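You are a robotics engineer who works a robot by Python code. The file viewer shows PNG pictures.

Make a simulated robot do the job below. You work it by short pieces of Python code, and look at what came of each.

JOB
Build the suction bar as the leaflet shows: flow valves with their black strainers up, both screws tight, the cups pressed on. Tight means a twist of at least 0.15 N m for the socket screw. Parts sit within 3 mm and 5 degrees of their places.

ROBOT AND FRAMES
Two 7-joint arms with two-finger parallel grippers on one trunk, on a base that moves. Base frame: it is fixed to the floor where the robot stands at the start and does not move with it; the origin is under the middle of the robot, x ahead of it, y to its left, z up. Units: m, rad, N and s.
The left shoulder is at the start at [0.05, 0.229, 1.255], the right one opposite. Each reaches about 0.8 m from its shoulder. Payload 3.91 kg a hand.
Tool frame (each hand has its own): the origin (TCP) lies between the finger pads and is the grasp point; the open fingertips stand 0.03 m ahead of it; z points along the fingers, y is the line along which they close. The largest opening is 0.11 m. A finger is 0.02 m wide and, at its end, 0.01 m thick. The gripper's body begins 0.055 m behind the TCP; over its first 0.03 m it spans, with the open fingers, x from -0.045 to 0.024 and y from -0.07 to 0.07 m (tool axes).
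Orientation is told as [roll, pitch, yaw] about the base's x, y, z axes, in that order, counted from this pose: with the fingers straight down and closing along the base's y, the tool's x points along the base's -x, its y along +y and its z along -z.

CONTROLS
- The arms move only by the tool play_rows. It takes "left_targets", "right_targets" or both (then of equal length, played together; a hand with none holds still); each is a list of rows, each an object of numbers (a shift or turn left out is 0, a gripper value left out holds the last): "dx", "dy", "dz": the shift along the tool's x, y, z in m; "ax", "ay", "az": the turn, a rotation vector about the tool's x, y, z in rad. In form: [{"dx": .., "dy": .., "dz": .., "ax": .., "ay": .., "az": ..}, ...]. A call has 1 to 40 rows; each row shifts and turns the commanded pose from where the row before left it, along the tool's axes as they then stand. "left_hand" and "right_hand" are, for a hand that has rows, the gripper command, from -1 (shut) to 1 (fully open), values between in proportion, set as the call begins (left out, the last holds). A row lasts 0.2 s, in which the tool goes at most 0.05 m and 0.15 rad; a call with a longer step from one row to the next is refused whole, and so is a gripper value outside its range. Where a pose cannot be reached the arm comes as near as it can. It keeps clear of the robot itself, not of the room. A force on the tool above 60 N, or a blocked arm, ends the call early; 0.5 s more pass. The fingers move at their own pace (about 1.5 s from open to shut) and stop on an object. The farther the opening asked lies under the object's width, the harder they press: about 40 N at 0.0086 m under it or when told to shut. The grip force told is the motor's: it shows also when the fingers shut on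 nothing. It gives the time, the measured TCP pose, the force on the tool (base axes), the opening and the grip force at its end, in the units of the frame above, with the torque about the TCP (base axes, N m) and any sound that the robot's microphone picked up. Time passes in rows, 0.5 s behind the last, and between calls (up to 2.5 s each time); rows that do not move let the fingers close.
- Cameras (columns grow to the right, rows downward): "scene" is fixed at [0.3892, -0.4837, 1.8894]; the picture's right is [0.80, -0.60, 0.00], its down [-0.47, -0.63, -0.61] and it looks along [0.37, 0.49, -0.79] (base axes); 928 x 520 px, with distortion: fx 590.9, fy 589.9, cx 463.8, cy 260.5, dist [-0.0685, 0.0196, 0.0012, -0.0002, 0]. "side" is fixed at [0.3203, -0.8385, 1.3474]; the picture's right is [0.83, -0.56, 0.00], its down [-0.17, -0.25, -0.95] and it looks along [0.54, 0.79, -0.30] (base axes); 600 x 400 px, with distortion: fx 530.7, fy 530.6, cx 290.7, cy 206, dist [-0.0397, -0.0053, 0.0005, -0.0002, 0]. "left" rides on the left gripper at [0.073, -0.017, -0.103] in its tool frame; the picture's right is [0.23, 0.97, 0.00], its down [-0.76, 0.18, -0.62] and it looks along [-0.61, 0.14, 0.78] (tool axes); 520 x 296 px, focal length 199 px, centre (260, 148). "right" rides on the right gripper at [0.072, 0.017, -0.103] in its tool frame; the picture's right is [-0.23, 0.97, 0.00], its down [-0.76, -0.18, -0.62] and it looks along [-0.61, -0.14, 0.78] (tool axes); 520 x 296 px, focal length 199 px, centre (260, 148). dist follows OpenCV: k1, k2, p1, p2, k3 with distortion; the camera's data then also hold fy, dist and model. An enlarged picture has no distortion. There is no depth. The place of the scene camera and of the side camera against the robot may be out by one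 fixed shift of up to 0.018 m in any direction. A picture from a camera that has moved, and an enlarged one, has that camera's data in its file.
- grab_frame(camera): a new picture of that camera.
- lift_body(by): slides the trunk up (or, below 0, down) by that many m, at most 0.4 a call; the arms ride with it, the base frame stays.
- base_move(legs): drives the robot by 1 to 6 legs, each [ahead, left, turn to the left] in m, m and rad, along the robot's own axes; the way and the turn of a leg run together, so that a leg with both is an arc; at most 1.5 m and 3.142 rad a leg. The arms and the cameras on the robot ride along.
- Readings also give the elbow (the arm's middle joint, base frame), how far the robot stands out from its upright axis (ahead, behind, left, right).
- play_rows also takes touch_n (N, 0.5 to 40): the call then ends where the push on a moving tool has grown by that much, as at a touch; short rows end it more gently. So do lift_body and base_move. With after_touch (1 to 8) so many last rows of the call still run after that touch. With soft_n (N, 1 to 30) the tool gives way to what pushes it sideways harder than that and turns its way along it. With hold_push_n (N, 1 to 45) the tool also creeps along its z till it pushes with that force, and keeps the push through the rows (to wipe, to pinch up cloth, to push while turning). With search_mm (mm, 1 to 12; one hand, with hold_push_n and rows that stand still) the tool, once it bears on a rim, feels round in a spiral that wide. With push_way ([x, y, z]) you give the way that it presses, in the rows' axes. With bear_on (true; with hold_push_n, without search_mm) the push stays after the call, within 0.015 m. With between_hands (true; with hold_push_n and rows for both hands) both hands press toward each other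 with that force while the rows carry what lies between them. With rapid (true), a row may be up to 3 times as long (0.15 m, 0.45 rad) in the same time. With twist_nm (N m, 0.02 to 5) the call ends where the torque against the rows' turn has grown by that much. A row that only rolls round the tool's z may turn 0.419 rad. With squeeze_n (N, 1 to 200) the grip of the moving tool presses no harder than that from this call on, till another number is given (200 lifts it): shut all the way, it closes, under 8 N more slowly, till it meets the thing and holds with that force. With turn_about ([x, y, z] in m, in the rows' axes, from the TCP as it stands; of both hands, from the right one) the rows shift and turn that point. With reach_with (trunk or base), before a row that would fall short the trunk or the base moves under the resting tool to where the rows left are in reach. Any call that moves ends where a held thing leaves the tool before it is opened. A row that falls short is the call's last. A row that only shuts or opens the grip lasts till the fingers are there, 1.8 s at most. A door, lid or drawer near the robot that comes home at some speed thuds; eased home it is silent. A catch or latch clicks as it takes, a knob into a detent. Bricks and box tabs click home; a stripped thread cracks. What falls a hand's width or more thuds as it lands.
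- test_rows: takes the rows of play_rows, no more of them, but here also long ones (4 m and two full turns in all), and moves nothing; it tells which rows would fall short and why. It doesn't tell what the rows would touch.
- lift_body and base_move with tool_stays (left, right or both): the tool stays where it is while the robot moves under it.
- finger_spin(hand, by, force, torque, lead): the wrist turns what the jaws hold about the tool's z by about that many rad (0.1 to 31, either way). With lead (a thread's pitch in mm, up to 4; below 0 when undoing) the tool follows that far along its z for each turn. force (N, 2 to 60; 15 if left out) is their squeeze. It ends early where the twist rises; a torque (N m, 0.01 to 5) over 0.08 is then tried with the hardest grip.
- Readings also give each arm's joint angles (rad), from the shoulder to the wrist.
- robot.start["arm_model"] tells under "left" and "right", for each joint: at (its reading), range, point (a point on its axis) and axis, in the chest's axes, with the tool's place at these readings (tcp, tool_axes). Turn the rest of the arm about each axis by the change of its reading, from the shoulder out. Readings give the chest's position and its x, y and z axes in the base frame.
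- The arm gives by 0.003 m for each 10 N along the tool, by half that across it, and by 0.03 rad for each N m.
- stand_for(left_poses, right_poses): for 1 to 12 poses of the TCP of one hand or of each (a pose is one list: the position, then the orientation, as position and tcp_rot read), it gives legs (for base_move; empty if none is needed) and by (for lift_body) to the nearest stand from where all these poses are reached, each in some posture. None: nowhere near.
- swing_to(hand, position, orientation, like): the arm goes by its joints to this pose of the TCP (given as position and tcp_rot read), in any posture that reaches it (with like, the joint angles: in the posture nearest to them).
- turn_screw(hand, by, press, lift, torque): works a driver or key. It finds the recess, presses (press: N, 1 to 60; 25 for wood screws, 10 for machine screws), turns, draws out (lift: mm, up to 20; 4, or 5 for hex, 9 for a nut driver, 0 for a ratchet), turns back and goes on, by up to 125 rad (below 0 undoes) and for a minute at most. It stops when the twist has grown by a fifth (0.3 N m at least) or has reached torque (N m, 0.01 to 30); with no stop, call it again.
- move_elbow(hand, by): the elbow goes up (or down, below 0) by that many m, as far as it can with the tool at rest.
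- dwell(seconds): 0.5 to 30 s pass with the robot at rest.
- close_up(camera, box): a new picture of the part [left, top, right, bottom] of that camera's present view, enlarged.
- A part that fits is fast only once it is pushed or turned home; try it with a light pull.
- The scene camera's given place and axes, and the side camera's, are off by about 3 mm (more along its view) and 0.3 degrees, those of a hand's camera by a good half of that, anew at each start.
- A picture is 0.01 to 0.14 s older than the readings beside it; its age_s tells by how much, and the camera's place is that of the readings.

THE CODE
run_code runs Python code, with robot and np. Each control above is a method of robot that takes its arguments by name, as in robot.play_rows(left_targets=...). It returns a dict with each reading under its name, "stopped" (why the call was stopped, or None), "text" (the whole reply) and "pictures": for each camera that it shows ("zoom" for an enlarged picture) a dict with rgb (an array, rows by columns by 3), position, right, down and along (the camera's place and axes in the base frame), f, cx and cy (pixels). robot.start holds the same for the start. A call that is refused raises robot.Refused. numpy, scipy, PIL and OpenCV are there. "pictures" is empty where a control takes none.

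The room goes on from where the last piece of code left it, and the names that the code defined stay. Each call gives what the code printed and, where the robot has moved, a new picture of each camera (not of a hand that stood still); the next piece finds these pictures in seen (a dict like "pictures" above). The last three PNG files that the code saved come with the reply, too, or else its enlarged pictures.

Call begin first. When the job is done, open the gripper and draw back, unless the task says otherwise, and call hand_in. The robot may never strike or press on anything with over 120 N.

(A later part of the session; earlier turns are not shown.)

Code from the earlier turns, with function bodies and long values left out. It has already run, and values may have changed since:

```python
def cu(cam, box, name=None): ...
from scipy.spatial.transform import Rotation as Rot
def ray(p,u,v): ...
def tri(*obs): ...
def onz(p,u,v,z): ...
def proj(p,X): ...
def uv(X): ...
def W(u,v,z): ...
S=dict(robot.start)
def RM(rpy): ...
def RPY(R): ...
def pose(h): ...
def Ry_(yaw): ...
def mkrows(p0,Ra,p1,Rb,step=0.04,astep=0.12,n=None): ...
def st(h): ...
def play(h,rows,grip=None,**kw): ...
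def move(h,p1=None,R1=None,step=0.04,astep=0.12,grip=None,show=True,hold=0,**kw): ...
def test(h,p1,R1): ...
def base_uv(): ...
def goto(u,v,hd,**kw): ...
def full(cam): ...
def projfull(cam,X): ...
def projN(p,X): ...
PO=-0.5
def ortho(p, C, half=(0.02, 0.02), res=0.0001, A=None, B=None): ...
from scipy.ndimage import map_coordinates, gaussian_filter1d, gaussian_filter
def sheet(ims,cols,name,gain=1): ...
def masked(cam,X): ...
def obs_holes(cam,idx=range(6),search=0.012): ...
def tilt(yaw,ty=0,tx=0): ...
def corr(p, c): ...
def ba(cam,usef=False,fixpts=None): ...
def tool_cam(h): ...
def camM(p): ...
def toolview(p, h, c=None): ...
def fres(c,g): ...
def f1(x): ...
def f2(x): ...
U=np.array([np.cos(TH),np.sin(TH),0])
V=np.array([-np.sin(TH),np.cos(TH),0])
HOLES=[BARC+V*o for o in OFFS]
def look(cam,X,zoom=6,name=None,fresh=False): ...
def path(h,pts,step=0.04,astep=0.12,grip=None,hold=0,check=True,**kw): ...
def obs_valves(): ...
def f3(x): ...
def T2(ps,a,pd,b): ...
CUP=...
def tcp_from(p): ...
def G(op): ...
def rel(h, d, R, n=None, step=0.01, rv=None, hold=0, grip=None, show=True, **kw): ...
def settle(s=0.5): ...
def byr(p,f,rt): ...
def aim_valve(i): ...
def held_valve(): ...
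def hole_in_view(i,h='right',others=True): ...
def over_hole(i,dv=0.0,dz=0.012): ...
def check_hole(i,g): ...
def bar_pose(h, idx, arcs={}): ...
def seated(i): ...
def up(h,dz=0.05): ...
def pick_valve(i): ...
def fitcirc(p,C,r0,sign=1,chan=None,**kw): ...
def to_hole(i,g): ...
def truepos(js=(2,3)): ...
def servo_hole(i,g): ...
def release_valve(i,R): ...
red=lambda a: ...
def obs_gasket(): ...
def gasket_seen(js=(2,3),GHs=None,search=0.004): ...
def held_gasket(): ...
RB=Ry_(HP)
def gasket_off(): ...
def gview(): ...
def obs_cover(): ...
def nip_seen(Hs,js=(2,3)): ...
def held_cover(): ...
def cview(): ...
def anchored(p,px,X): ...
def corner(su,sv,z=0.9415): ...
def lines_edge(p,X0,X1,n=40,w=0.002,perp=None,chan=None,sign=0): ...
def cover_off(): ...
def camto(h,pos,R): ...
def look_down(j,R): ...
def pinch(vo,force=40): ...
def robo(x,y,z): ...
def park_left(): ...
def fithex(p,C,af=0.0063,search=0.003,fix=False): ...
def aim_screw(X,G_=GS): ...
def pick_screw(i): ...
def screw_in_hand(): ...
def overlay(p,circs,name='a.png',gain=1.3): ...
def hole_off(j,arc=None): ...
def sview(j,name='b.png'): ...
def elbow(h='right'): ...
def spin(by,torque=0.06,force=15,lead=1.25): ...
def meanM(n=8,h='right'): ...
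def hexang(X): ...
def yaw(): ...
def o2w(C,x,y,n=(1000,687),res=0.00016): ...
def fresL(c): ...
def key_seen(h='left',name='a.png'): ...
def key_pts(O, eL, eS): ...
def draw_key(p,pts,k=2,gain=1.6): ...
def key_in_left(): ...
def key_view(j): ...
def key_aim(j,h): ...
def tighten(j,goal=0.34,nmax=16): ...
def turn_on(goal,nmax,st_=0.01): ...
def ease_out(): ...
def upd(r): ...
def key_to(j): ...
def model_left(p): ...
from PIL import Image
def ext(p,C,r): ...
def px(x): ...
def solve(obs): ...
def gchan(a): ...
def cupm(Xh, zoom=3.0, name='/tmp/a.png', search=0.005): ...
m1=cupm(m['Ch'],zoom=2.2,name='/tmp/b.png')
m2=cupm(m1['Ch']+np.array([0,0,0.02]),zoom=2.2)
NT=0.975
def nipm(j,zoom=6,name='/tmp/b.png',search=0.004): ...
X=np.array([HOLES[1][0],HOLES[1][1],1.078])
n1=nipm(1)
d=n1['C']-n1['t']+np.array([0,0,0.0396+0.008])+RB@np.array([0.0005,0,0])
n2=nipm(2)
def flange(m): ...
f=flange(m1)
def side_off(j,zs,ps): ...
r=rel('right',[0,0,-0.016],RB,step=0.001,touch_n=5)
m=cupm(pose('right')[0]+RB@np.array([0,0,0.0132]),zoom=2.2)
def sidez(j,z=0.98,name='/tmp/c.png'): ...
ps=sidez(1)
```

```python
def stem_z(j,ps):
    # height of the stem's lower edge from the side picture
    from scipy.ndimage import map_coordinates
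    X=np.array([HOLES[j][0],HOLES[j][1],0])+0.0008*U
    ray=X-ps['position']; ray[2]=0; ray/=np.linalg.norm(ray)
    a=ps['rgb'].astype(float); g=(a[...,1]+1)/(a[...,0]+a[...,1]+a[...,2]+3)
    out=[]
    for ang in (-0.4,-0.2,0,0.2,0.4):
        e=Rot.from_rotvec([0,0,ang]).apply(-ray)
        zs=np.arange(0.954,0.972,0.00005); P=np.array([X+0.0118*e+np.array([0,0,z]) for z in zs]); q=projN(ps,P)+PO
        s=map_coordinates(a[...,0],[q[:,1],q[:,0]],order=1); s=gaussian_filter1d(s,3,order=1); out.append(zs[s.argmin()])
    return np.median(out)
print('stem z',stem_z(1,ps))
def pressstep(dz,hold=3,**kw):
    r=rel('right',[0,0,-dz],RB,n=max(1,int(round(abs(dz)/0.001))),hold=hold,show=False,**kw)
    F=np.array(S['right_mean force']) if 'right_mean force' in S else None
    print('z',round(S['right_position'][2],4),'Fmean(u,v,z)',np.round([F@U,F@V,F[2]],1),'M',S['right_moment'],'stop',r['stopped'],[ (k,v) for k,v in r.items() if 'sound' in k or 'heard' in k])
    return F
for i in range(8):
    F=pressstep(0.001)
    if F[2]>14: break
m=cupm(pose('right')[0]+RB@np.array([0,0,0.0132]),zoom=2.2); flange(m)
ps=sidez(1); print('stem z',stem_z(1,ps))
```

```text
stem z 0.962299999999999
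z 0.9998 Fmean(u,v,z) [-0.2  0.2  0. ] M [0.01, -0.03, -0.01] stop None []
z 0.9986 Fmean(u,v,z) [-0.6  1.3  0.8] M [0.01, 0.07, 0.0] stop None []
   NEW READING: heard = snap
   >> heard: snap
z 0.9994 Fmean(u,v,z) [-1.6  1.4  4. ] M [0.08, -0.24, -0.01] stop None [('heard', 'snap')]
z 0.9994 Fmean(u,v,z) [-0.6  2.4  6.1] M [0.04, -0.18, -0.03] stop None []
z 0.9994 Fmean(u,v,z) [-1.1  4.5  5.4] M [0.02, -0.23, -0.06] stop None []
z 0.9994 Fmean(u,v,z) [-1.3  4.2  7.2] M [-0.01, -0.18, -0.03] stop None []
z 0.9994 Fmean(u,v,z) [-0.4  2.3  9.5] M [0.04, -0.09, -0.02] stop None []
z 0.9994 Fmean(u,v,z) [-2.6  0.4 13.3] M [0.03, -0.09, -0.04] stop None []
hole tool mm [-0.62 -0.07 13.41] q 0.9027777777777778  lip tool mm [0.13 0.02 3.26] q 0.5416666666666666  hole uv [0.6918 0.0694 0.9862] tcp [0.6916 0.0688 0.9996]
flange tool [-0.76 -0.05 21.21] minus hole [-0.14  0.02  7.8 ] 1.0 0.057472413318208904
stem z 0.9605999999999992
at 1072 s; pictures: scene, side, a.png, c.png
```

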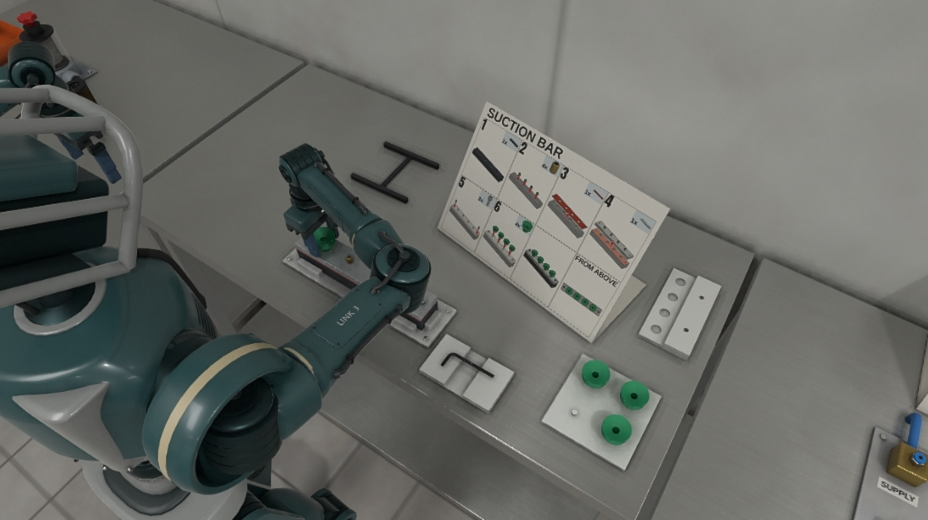

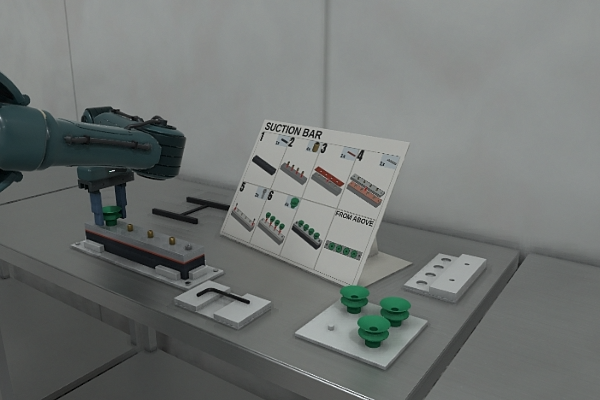

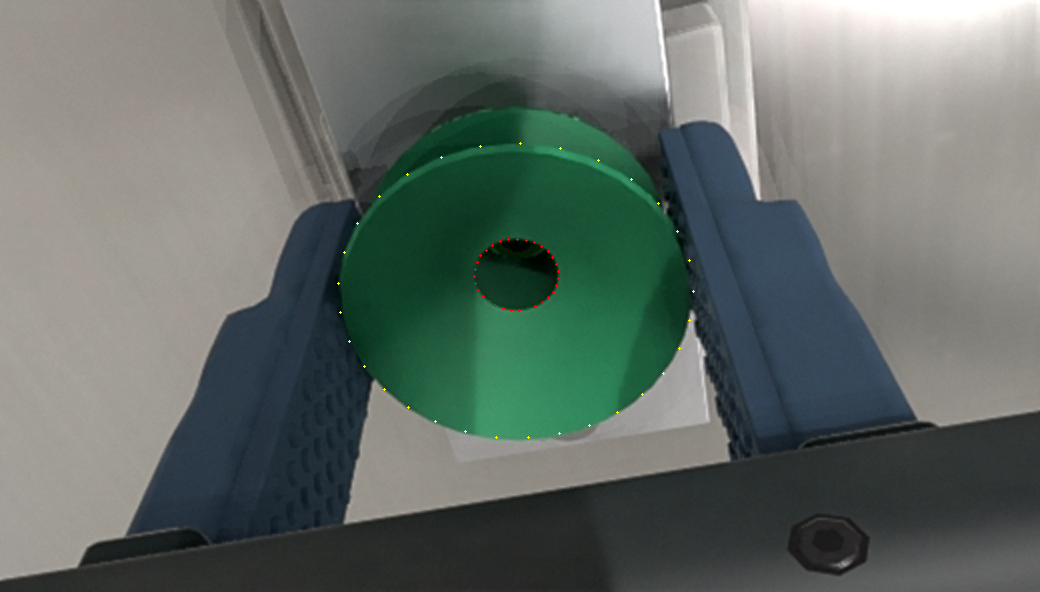

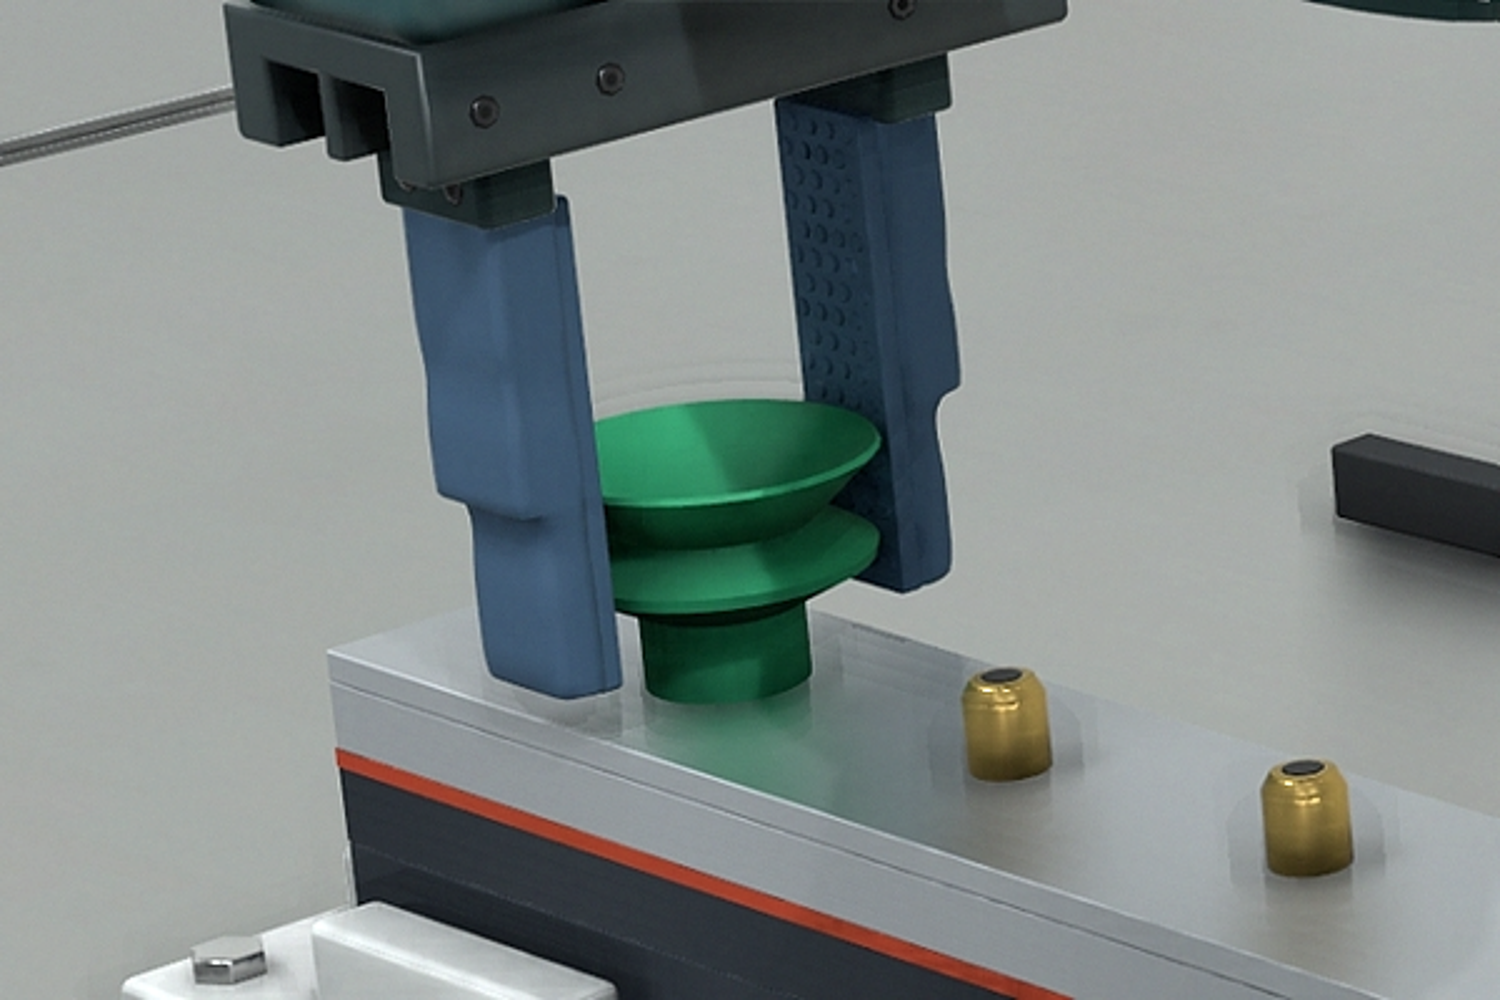

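```python
for i in range(3):
    F=pressstep(0.001)
    if F[2]>18: break
print('pull')
F=pressstep(-0.004)
for i in range(10):
    F=pressstep(-0.001)
    if F[2]<-2.5: break
ps=sidez(1); print('stem z',stem_z(1,ps))
```

```text
z 0.9994 Fmean(u,v,z) [-2.7 -0.4 15.7] M [-0.01, -0.11, -0.03] stop None []
z 0.9993 Fmean(u,v,z) [-3.  -0.1 17.5] M [-0.04, -0.05, -0.06] stop None []
z 0.9993 Fmean(u,v,z) [-2.8 -0.2 17.4] M [0.0, -0.04, -0.04] stop None []
pull
z 0.9993 Fmean(u,v,z) [-0.5  2.7  9. ] M [0.07, -0.08, 0.01] stop None []
z 0.9993 Fmean(u,v,z) [-0.5  2.7  5.6] M [0.09, -0.13, 0.02] stop None []
z 0.9993 Fmean(u,v,z) [-0.4  2.8  5.6] M [0.07, -0.06, 0.02] stop None []
z 0.9993 Fmean(u,v,z) [0.  3.4 3.9] M [0.1, -0.11, -0.03] stop None []
z 0.9993 Fmean(u,v,z) [-0.   3.7  1.6] M [0.1, -0.12, -0.01] stop None []
z 0.9993 Fmean(u,v,z) [-1.8  2.5 -0.2] M [0.11, -0.13, 0.0] stop None []
z 0.9993 Fmean(u,v,z) [-1.6  0.4 -1.8] M [0.11, -0.28, -0.02] stop None []
z 0.9993 Fmean(u,v,z) [-0.2  3.3 -3.3] M [0.11, -0.19, -0.04] stop None []
stem z 0.9607499999999992
at 1083 s; pictures: scene, side, c.png
```

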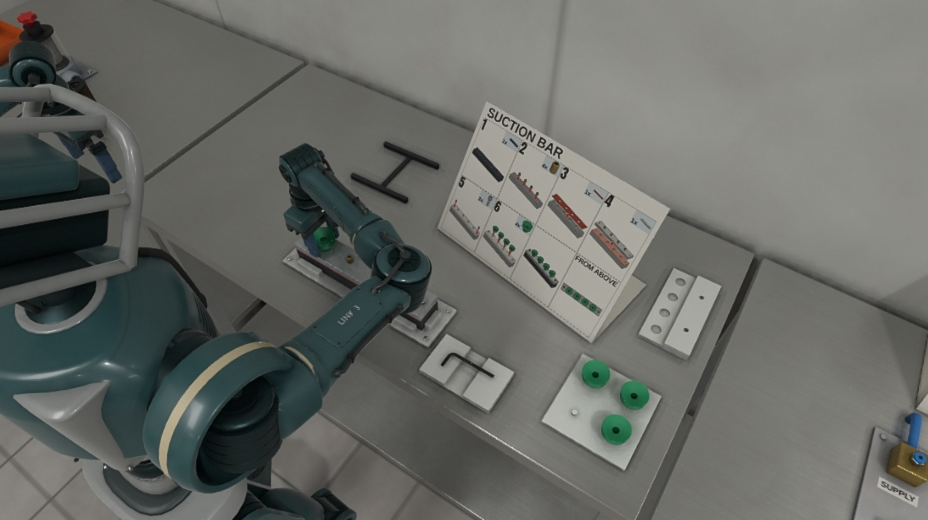

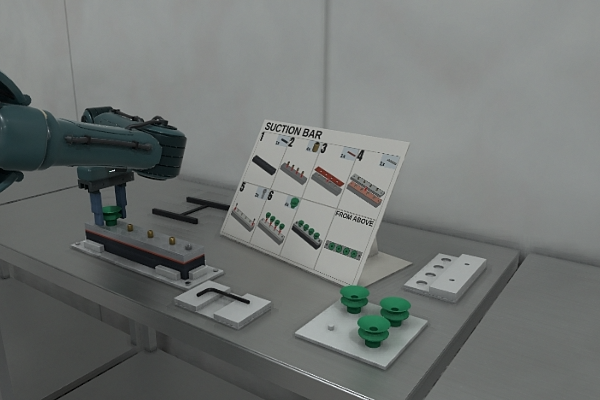

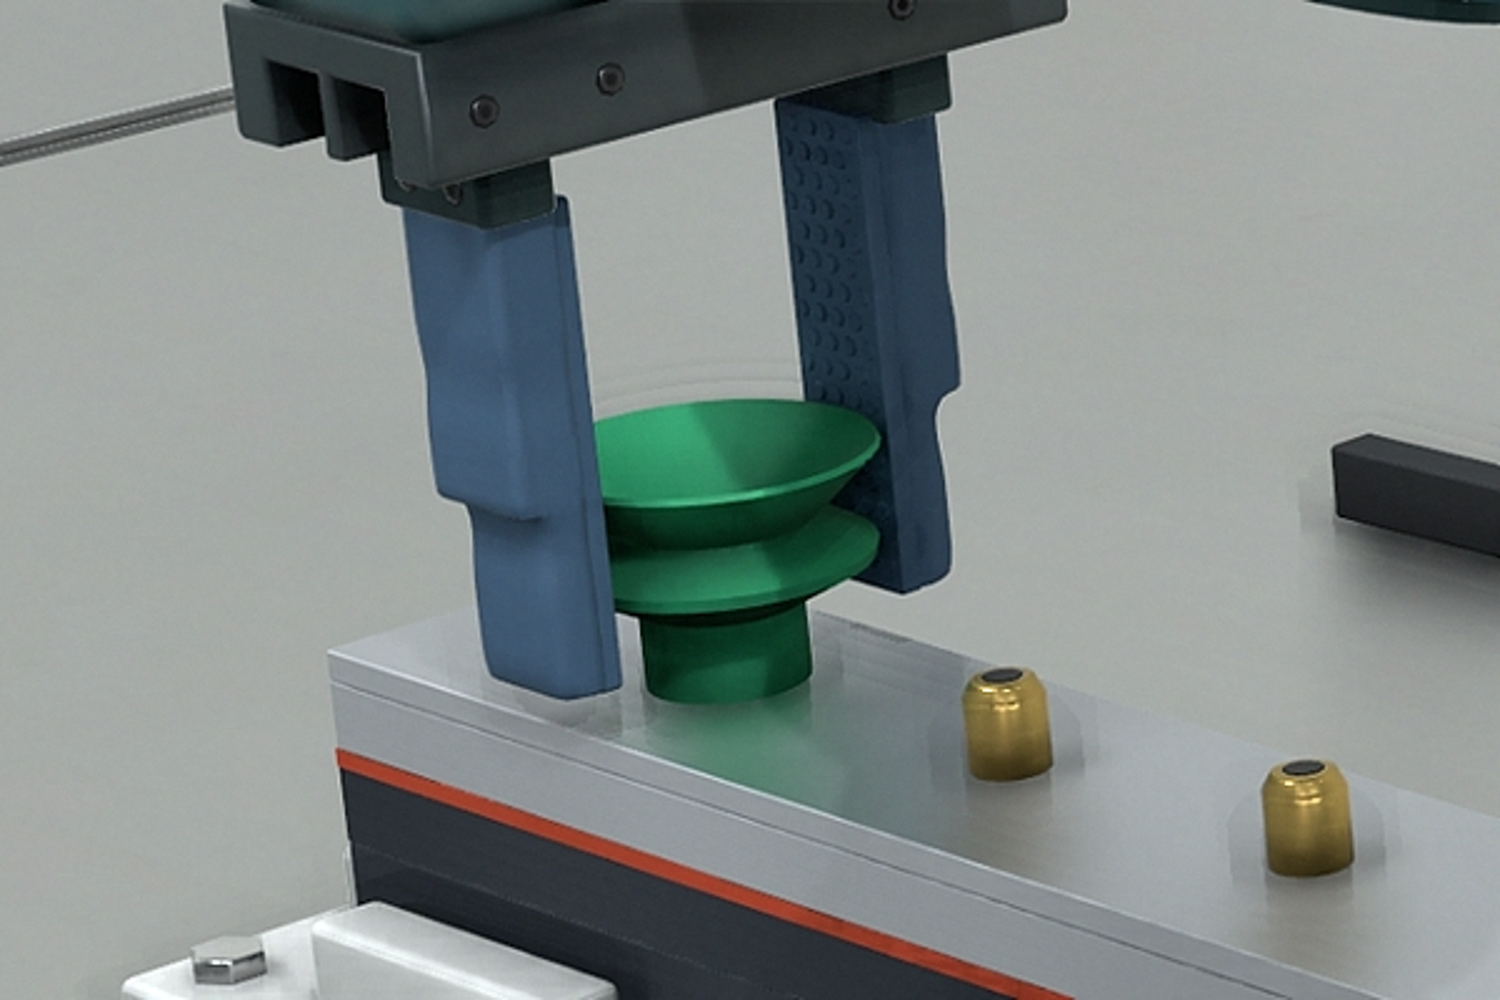

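```python
F=pressstep(0.0025)
r=play('right',[{}]*4,G(0.064)); st('right')
rel('right',[0,0,0.075],RB,step=0.008,hold=1)
ps=sidez(1); print('stem z',stem_z(1,ps))
for c in CUP[1:]:
    print(uv(c), test('right',np.array([c[0],c[1],0.946]),RB))
```

```text
z 0.9993 Fmean(u,v,z) [-0.2  3.  -1.7] M [0.06, -0.15, 0.0] stop None []
right uvz [0.6925 0.0659 0.9989] rpy [0.002  0.001  1.5701] F [-1.0, -0.4, -0.3] M [-0.02, 0.02, 0.03] open 0.0645 gf 0.0 stop None t 1085.2
right uvz [0.6901 0.0678 1.0738] rpy [-0.      0.001   1.5701] F [-0.3, 0.6, -0.8] M [0.01, 0.0, 0.0] open 0.0645 gf 0.1 stop None t 1087.5
stem z 0.9606999999999992
[ 0.746  -0.5154  0.9346] every row is in reach
[ 0.746  -0.5902  0.9339] every row is in reach
[ 0.6711 -0.5899  0.9335] every row is in reach
at 1088 s; pictures: scene, right, side, c.png
```

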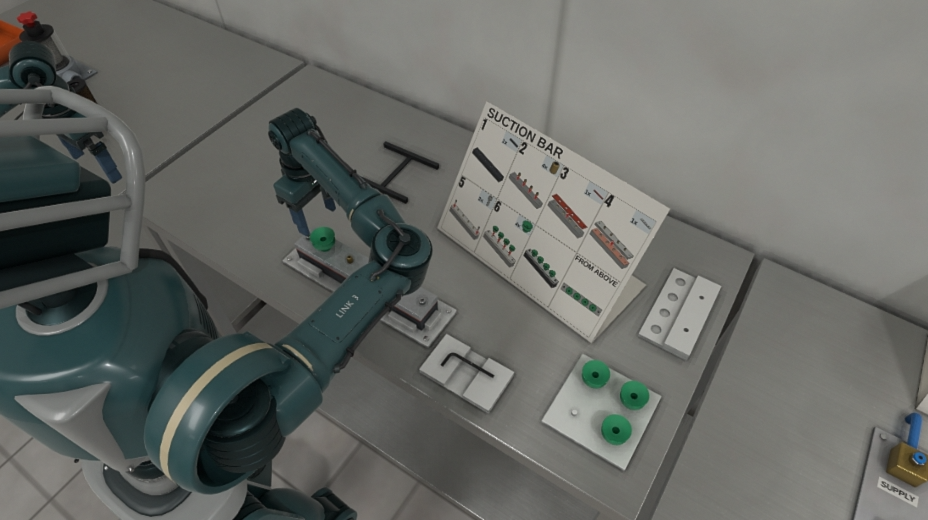

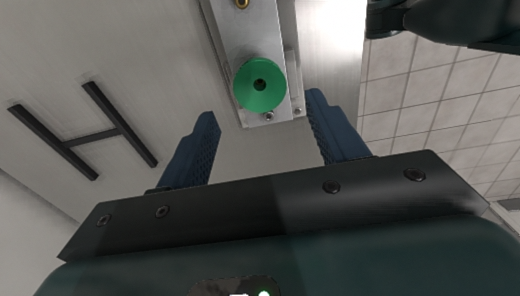

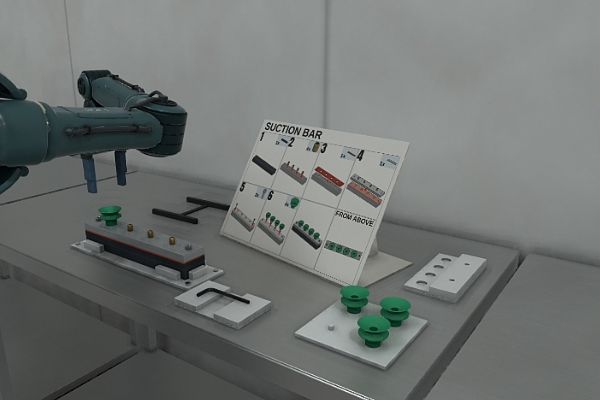

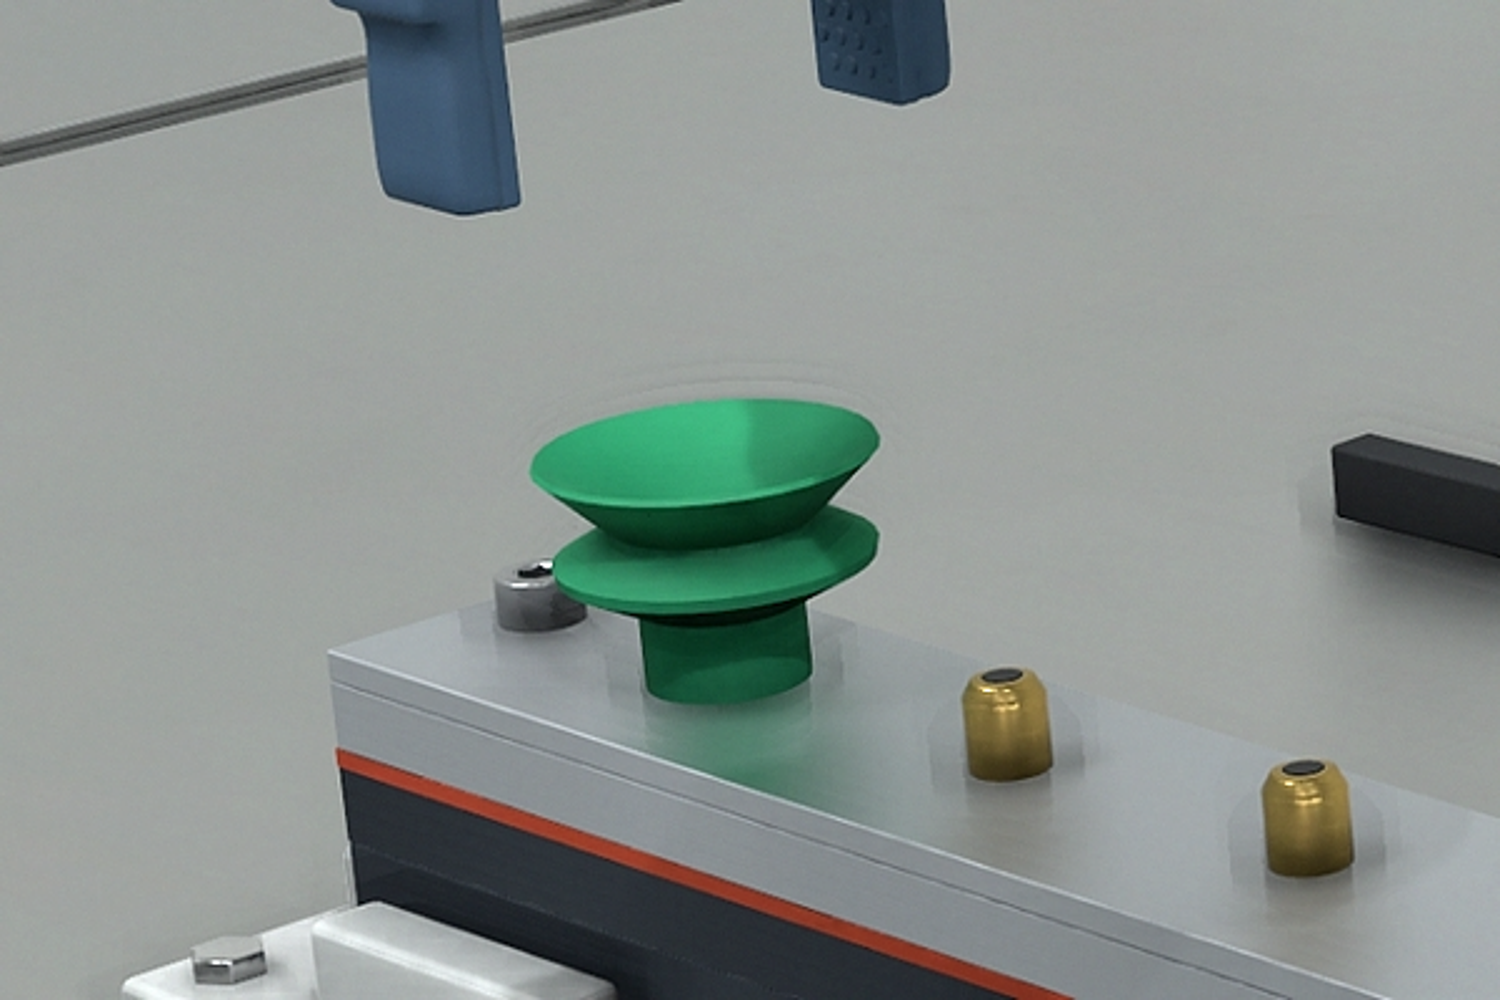

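```python
def around(c):
    path('right',[(np.array([c[0],c[1],1.07]),RB)],step=0.035,hold=1,grip=G(0.060))
    path('right',[(np.array([c[0],c[1],1.01]),RB)],step=0.012,hold=2); settle(0.5)
    m=cupm(np.array([c[0],c[1],0.933]),zoom=3.0)
    assert np.hypot(*m['h'][:2])<0.008
    rel('right',RB@np.array([m['h'][0],m['h'][1],m['h'][2]-0.047]),RB,step=0.006,hold=3); settle(0.5)
    m=cupm(m['Ch'],zoom=2.5)
    assert np.hypot(*m['h'][:2])<0.003
    r=rel('right',RB@np.array([m['h'][0],m['h'][1],m['h'][2]-0.0145]),RB,step=0.004,hold=2,touch_n=4); settle(0.5)
    m=cupm(m['Ch'],zoom=2.2); flange(m)
    return m
m=around(CUP[1])
```

```text
right uvz [ 0.748  -0.5156  1.0668] rpy [ 0.001  -0.      1.5731] F [-0.4, 0.1, -0.5] M [0.0, -0.02, -0.01] open 0.0596 gf 0.1 stop None t 1091.6
   elbow [ 0.4502 -0.4933  1.2301] q [1.358, 1.103, -1.213, 1.107, 1.41, -1.677, -1.583]
right uvz [ 0.744  -0.514   1.0122] rpy [0.002  0.     1.5701] F [-0.6, 0.5, -0.1] M [-0.05, 0.01, -0.01] open 0.0596 gf 0.0 stop None t 1093.1
   elbow [ 0.4447 -0.4923  1.2111] q [1.239, 1.105, -1.22, 1.11, 1.415, -1.553, -1.581]
hole tool mm [-1.02 -1.57 81.38] q 1.0  lip tool mm [-0.5  -1.45 71.01] q 0.7222222222222222  hole uv [ 0.7457 -0.5127  0.9331] tcp [ 0.7441 -0.5138  1.0145]
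right uvz [ 0.7471 -0.5155  0.9779] rpy [0.     0.     1.5701] F [0.2, 0.3, -0.9] M [0.01, -0.03, 0.02] open 0.0596 gf 0.0 stop None t 1095.5
hole tool mm [-2.27  1.49 46.07] q 1.0  lip tool mm [-2.47  1.34 36.83] q 0.6666666666666666  hole uv [ 0.7452 -0.5126  0.9328] tcp [ 0.7467 -0.5148  0.9789]
right uvz [ 0.7461 -0.5107  0.9462] rpy [0.     0.     1.5701] F [1.0, 0.2, 0.5] M [-0.03, -0.02, -0.01] open 0.0596 gf 0.0 stop None t 1098.2
hole tool mm [ 2.54  0.02 14.36] q 1.0  lip tool mm [ 2.44 -0.13  4.97] q 0.5555555555555556  hole uv [ 0.7451 -0.5137  0.9345] tcp [ 0.7451 -0.5111  0.9488]
flange tool [ 2.24  0.01 22.16] minus hole [-0.31 -0.01  7.8 ] 1.0 0.055434542382427204
at 1099 s; pictures: scene, right, side, c.png, a.png
```

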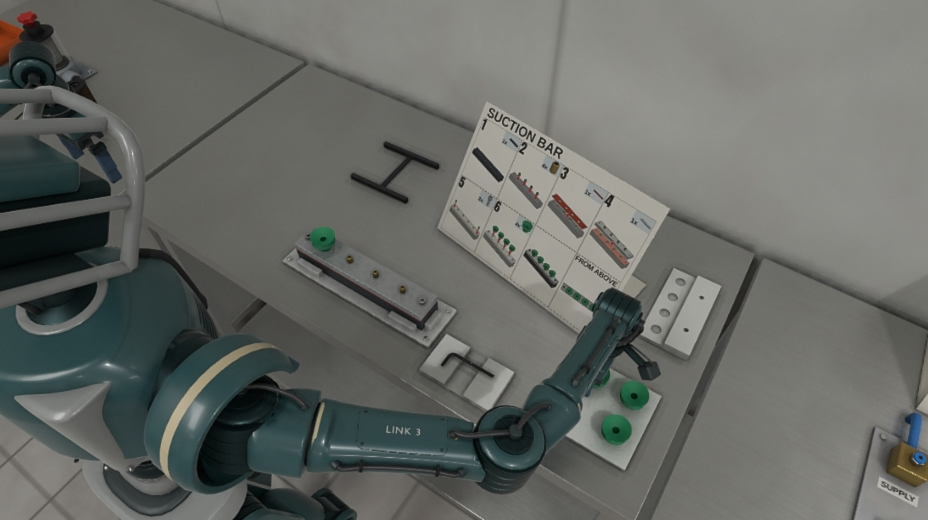

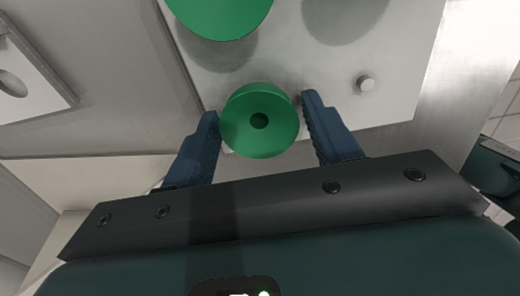

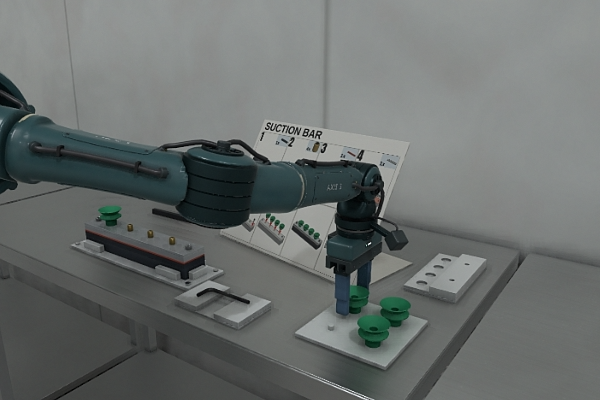

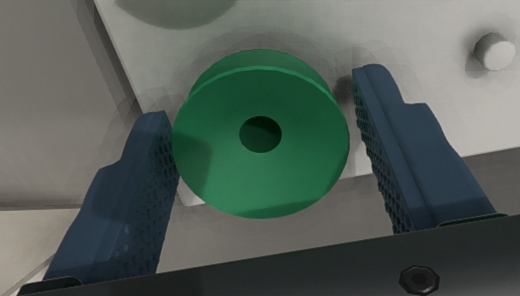

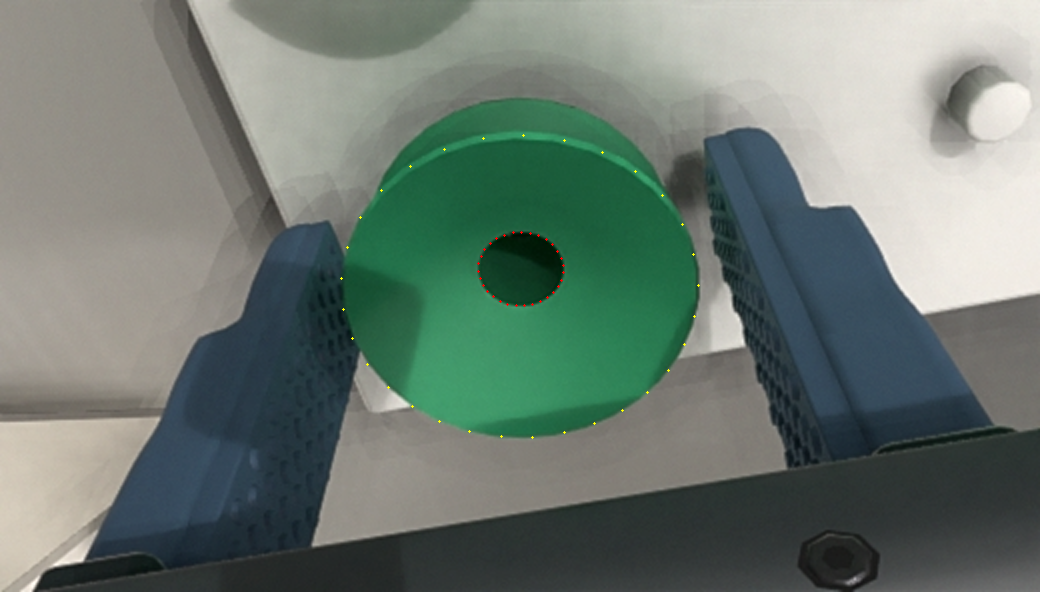

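```python
def take(m):
    for k in range(3):
        if np.hypot(*m['h'][:2])<0.0008: break
        rel('right',RB@np.array([0.8*m['h'][0],0.8*m['h'][1],0]),RB,step=0.001,hold=3); settle(0.5)
        m=cupm(m['Ch'],zoom=2.2)
    r=play('right',[{}]*6,-1.0,squeeze_n=25); st('right')
    assert 0.046<S['right_opening']<0.051
    r=rel('right',[0,0,0.02],RB,step=0.003,hold=1,touch_n=5)
    assert not r['stopped']
    settle(0.5)
    m=cupm(m['Ch']+np.array([0,0,0.02]),zoom=2.2); flange(m)
    return m
def carry(j,m):
    p,_=pose('right')
    path('right',[(np.array([p[0],p[1],1.078]),RB)],step=0.02)
    X=np.array([HOLES[j][0],HOLES[j][1],1.078])
    path('right',[(X,RB)],step=0.035,hold=2)
    path('right',[(X,RB)],step=0.003,hold=2); settle(0.5)
    n1=nipm(j)
    d=n1['C']-n1['t']+np.array([0,0,m['h'][2]+0.0264+0.007])-RB@np.array([m['h'][0],m['h'][1],0])
    assert np.hypot(*d[:2])<0.006
    rel('right',d,RB,step=0.005,hold=3); settle(0.5)
def align(j):
    m=cupm(pose('right')[0]+RB@np.array([0,0,0.014]),zoom=2.2); flange(m)
    if j<4:
        n2=nipm(j+1); e=n2['C']+(HOLES[j]-HOLES[j+1])-m['Ch']; print('nipple minus cup (u,v) mm',round(e@U*1000,2),round(e@V*1000,2))
    ps=sidez(j); z0=m['Ch'][2]-0.0264
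    side_off(j,[z0+0.001,z0+0.003,z0+0.005],ps); print('stem bottom',z0)
    return m
m=take(m); carry(2,m); m=align(2)
```

```text
right uvz [ 0.7453 -0.5146  0.9478] rpy [0.     0.     1.5701] F [0.1, -0.2, 0.0] M [0.01, 0.01, 0.01] open 0.0596 gf 0.1 stop None t 1100.0
hole tool mm [-0.49 -0.56 14.54] q 1.0  lip tool mm [-0.38 -0.61  4.98] q 0.5972222222222222  hole uv [ 0.7453 -0.5143  0.9333] tcp [ 0.7447 -0.5147  0.9478]
right uvz [ 0.7459 -0.5159  0.9474] rpy [-0.001  -0.002   1.5711] F [0.5, -0.4, 0.4] M [0.0, 0.02, -0.02] open 0.0486 gf 23.2 stop None t 1102.3
right uvz [ 0.7451 -0.5141  0.9663] rpy [ 0.001  -0.002   1.5711] F [0.5, 0.2, -0.9] M [0.01, 0.03, 0.0] open 0.0486 gf 22.3 stop None t 1104.2
hole tool mm [-0.91 -0.13 14.28] q 1.0  lip tool mm [-0.25 -0.02  4.25] q 0.6666666666666666  hole uv [ 0.7471 -0.5126  0.9527] tcp [ 0.7469 -0.5135  0.967 ]
flange tool [-1.28 -0.06 22.08] minus hole [-0.38  0.07  7.8 ] 1.0 0.053074017380187744
right uvz [ 0.7439 -0.5143  1.0783] rpy [ 0.001  -0.002   1.5711] F [0.7, 0.2, -0.1] M [-0.03, 0.0, 0.0] open 0.0486 gf 22.8 stop None t 1106.4
   elbow [ 0.4485 -0.4913  1.2338] q [1.405, 1.115, -1.25, 1.121, 1.429, -1.695, -1.578]
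right uvz [0.69   0.0054 1.0774] rpy [-0.001  -0.002   1.5711] F [0.3, -0.4, 0.1] M [0.02, 0.0, 0.0] open 0.0486 gf 23.2 stop None t 1110.2
   elbow [ 0.5973 -0.2768  1.2105] q [1.431, 0.237, -1.337, 1.569, 1.433, -1.77, -0.258]
right uvz [0.6922 0.0022 1.0784] rpy [ 0.001  -0.002   1.5711] F [0.3, 0.4, 0.2] M [0.0, 0.04, 0.02] open 0.0486 gf 22.9 stop None t 1110.8
   elbow [ 0.5967 -0.2778  1.2154] q [1.433, 0.241, -1.335, 1.569, 1.435, -1.772, -0.265]
nipple 2 uv [0.691  0.0013 0.975 ] r 2.826 q 1.0 tool mm [  0.31   2.13 103.54] tcp [0.6932 0.0018 1.0785]
right uvz [ 0.6913 -0.0009  1.02  ] rpy [ 0.001  -0.002   1.5711] F [0.2, -0.4, 0.2] M [-0.02, 0.02, -0.01] open 0.0486 gf 23.0 stop None t 1114.4
hole tool mm [-1.13 -0.16 14.62] q 0.8888888888888888  lip tool mm [-0.29  0.14  4.22] q 0.5555555555555556  hole uv [0.6917 0.     1.0068] tcp [ 0.6916 -0.0011  1.0214]
flange tool [-1.38 -0.1  22.42] minus hole [-0.25  0.07  7.8 ] 1.0 0.05862694354325307
nipple 3 uv [ 0.6907 -0.064   0.975 ] r 2.921 q 1.0 tool mm [62.92  0.8  46.4 ] tcp [ 0.6916 -0.0011  1.0214]
nipple minus cup (u,v) mm -1.02 2.34
e (u,v) [ 0.8 -0.6] nipple [[0.43, 11.61], [0.45, 11.7], [0.5, 11.91]] stem [[2.38, 23.65], [2.35, 23.9], [2.4, 23.9]]
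stem bottom 0.9803601639069284
at 1115 s; pictures: scene, right, side, a.png, b.png, c.png
```

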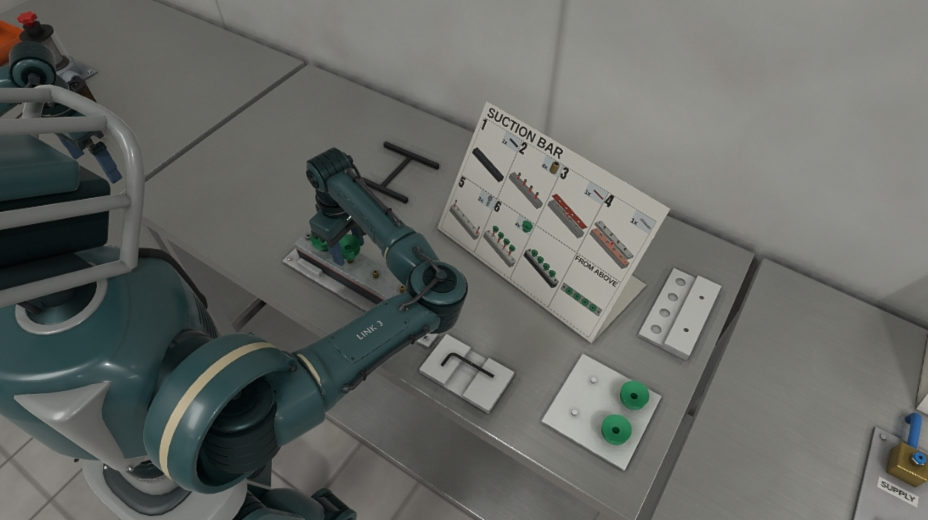

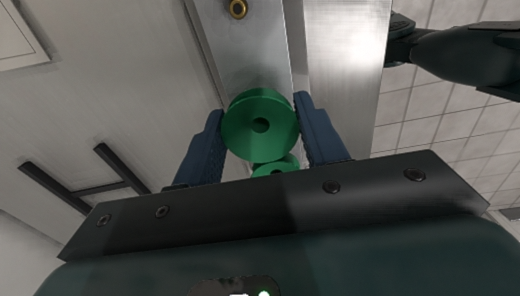

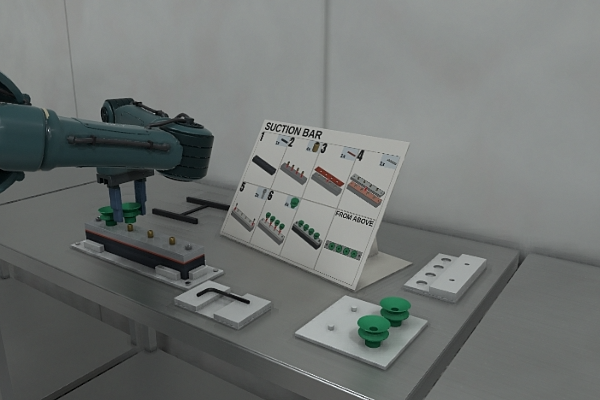

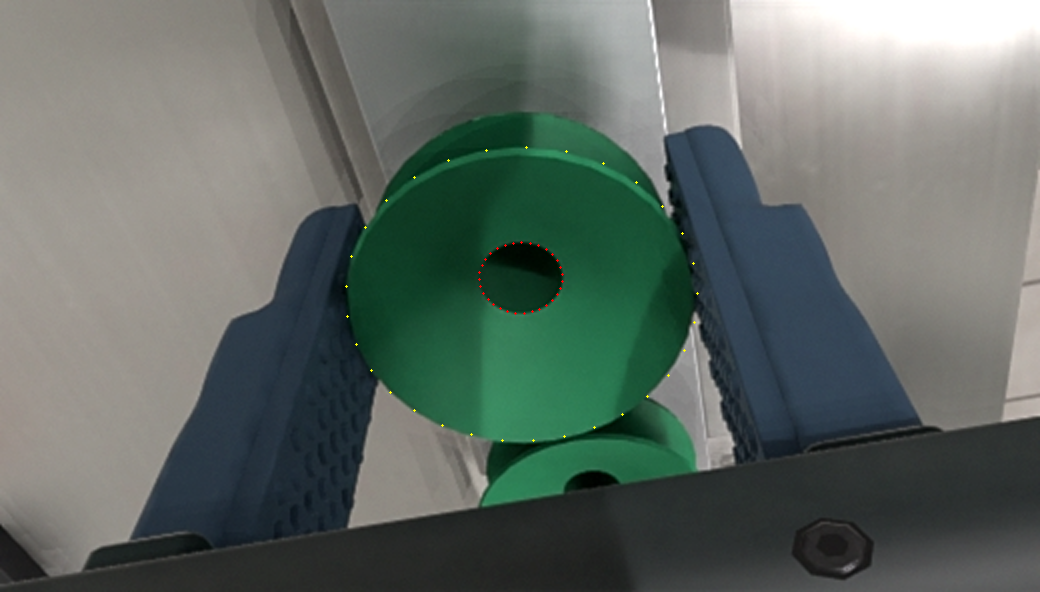

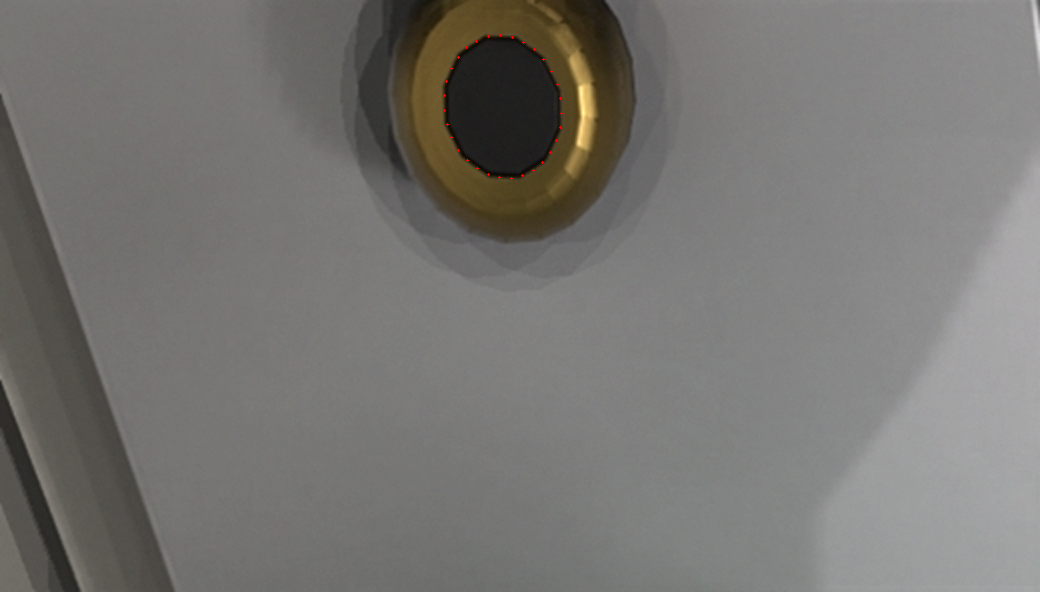

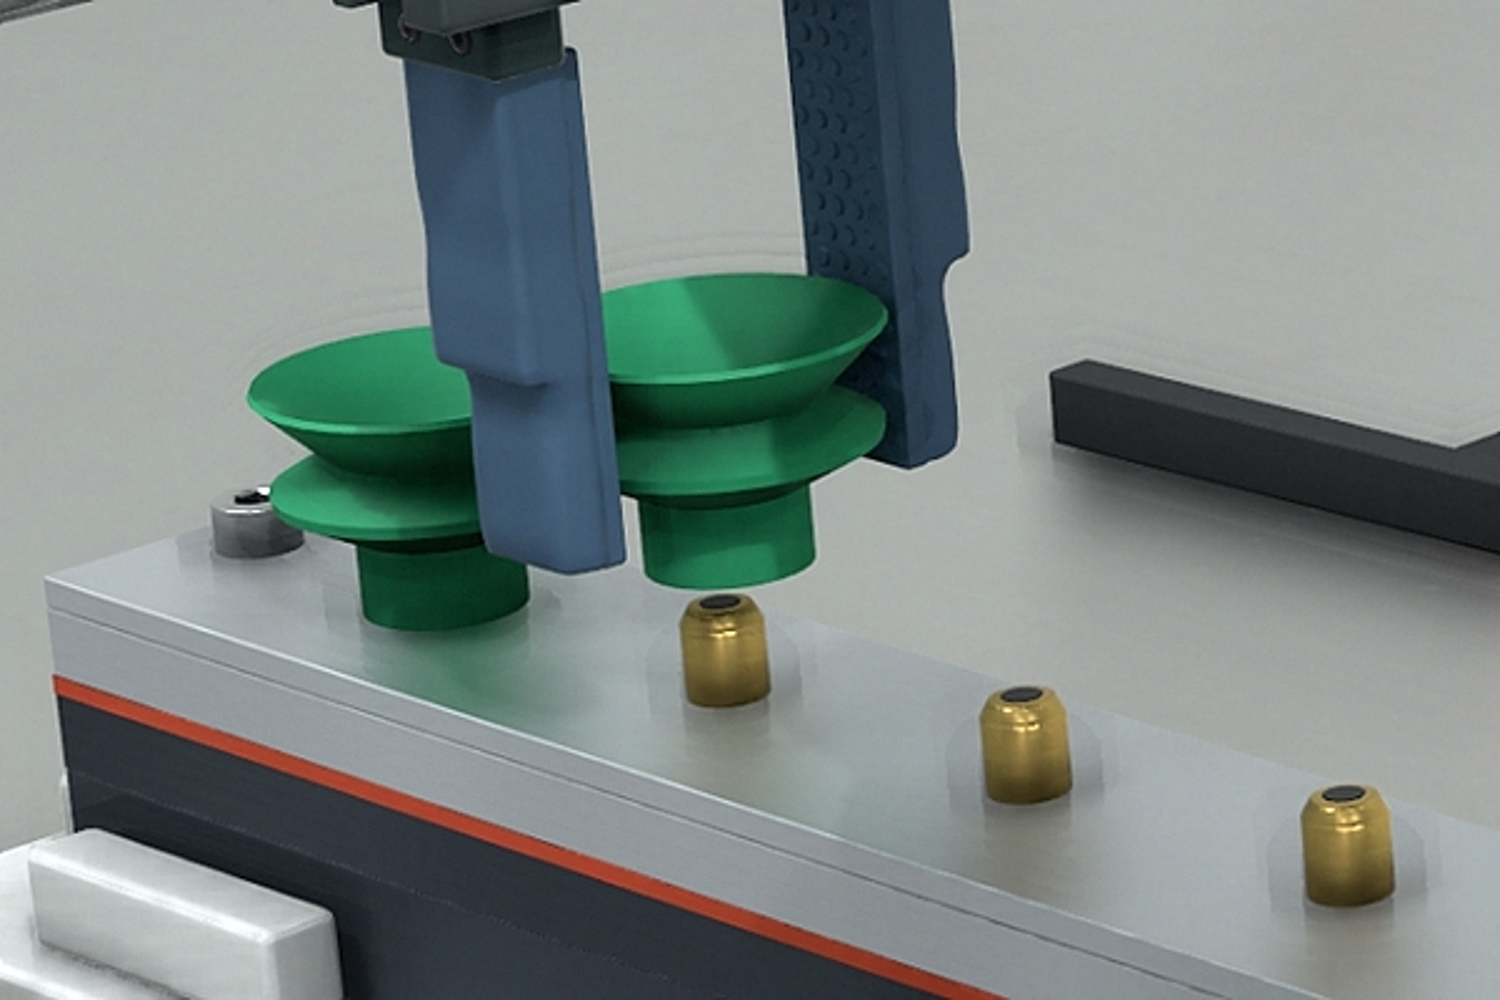

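```python
rel('right',-0.0007*U+0.0020*V+np.array([0,0,-0.002]),RB,step=0.001,hold=3); settle(0.5)
m=align(2)
```

```text
right uvz [0.6906 0.0013 1.0175] rpy [ 0.001  -0.002   1.5711] F [0.7, -0.5, 0.4] M [-0.04, 0.01, -0.01] open 0.0486 gf 23.4 stop None t 1116.2
hole tool mm [-1.23 -0.19 14.78] q 0.9027777777777778  lip tool mm [-0.34  0.12  4.32] q 0.5416666666666666  hole uv [0.6903 0.0017 1.0055] tcp [0.6902 0.0005 1.0202]
flange tool [-1.41 -0.11 22.58] minus hole [-0.18  0.08  7.8 ] 1.0 0.02278177561224233
nipple 3 uv [ 0.6897 -0.0646  0.975 ] r 2.939 q 0.78 tool mm [65.13  0.46 45.28] tcp [0.6902 0.0005 1.0202]
nipple minus cup (u,v) mm -0.67 0.03
e (u,v) [ 0.8 -0.6] nipple [[0.47, 11.61], [0.48, 11.76], [0.48, 11.88]] stem [[0.9, 23.5], [0.9, 23.9], [0.95, 23.8]]
stem bottom 0.9790602553335928
at 1117 s; pictures: scene, side, a.png, b.png, c.png
```

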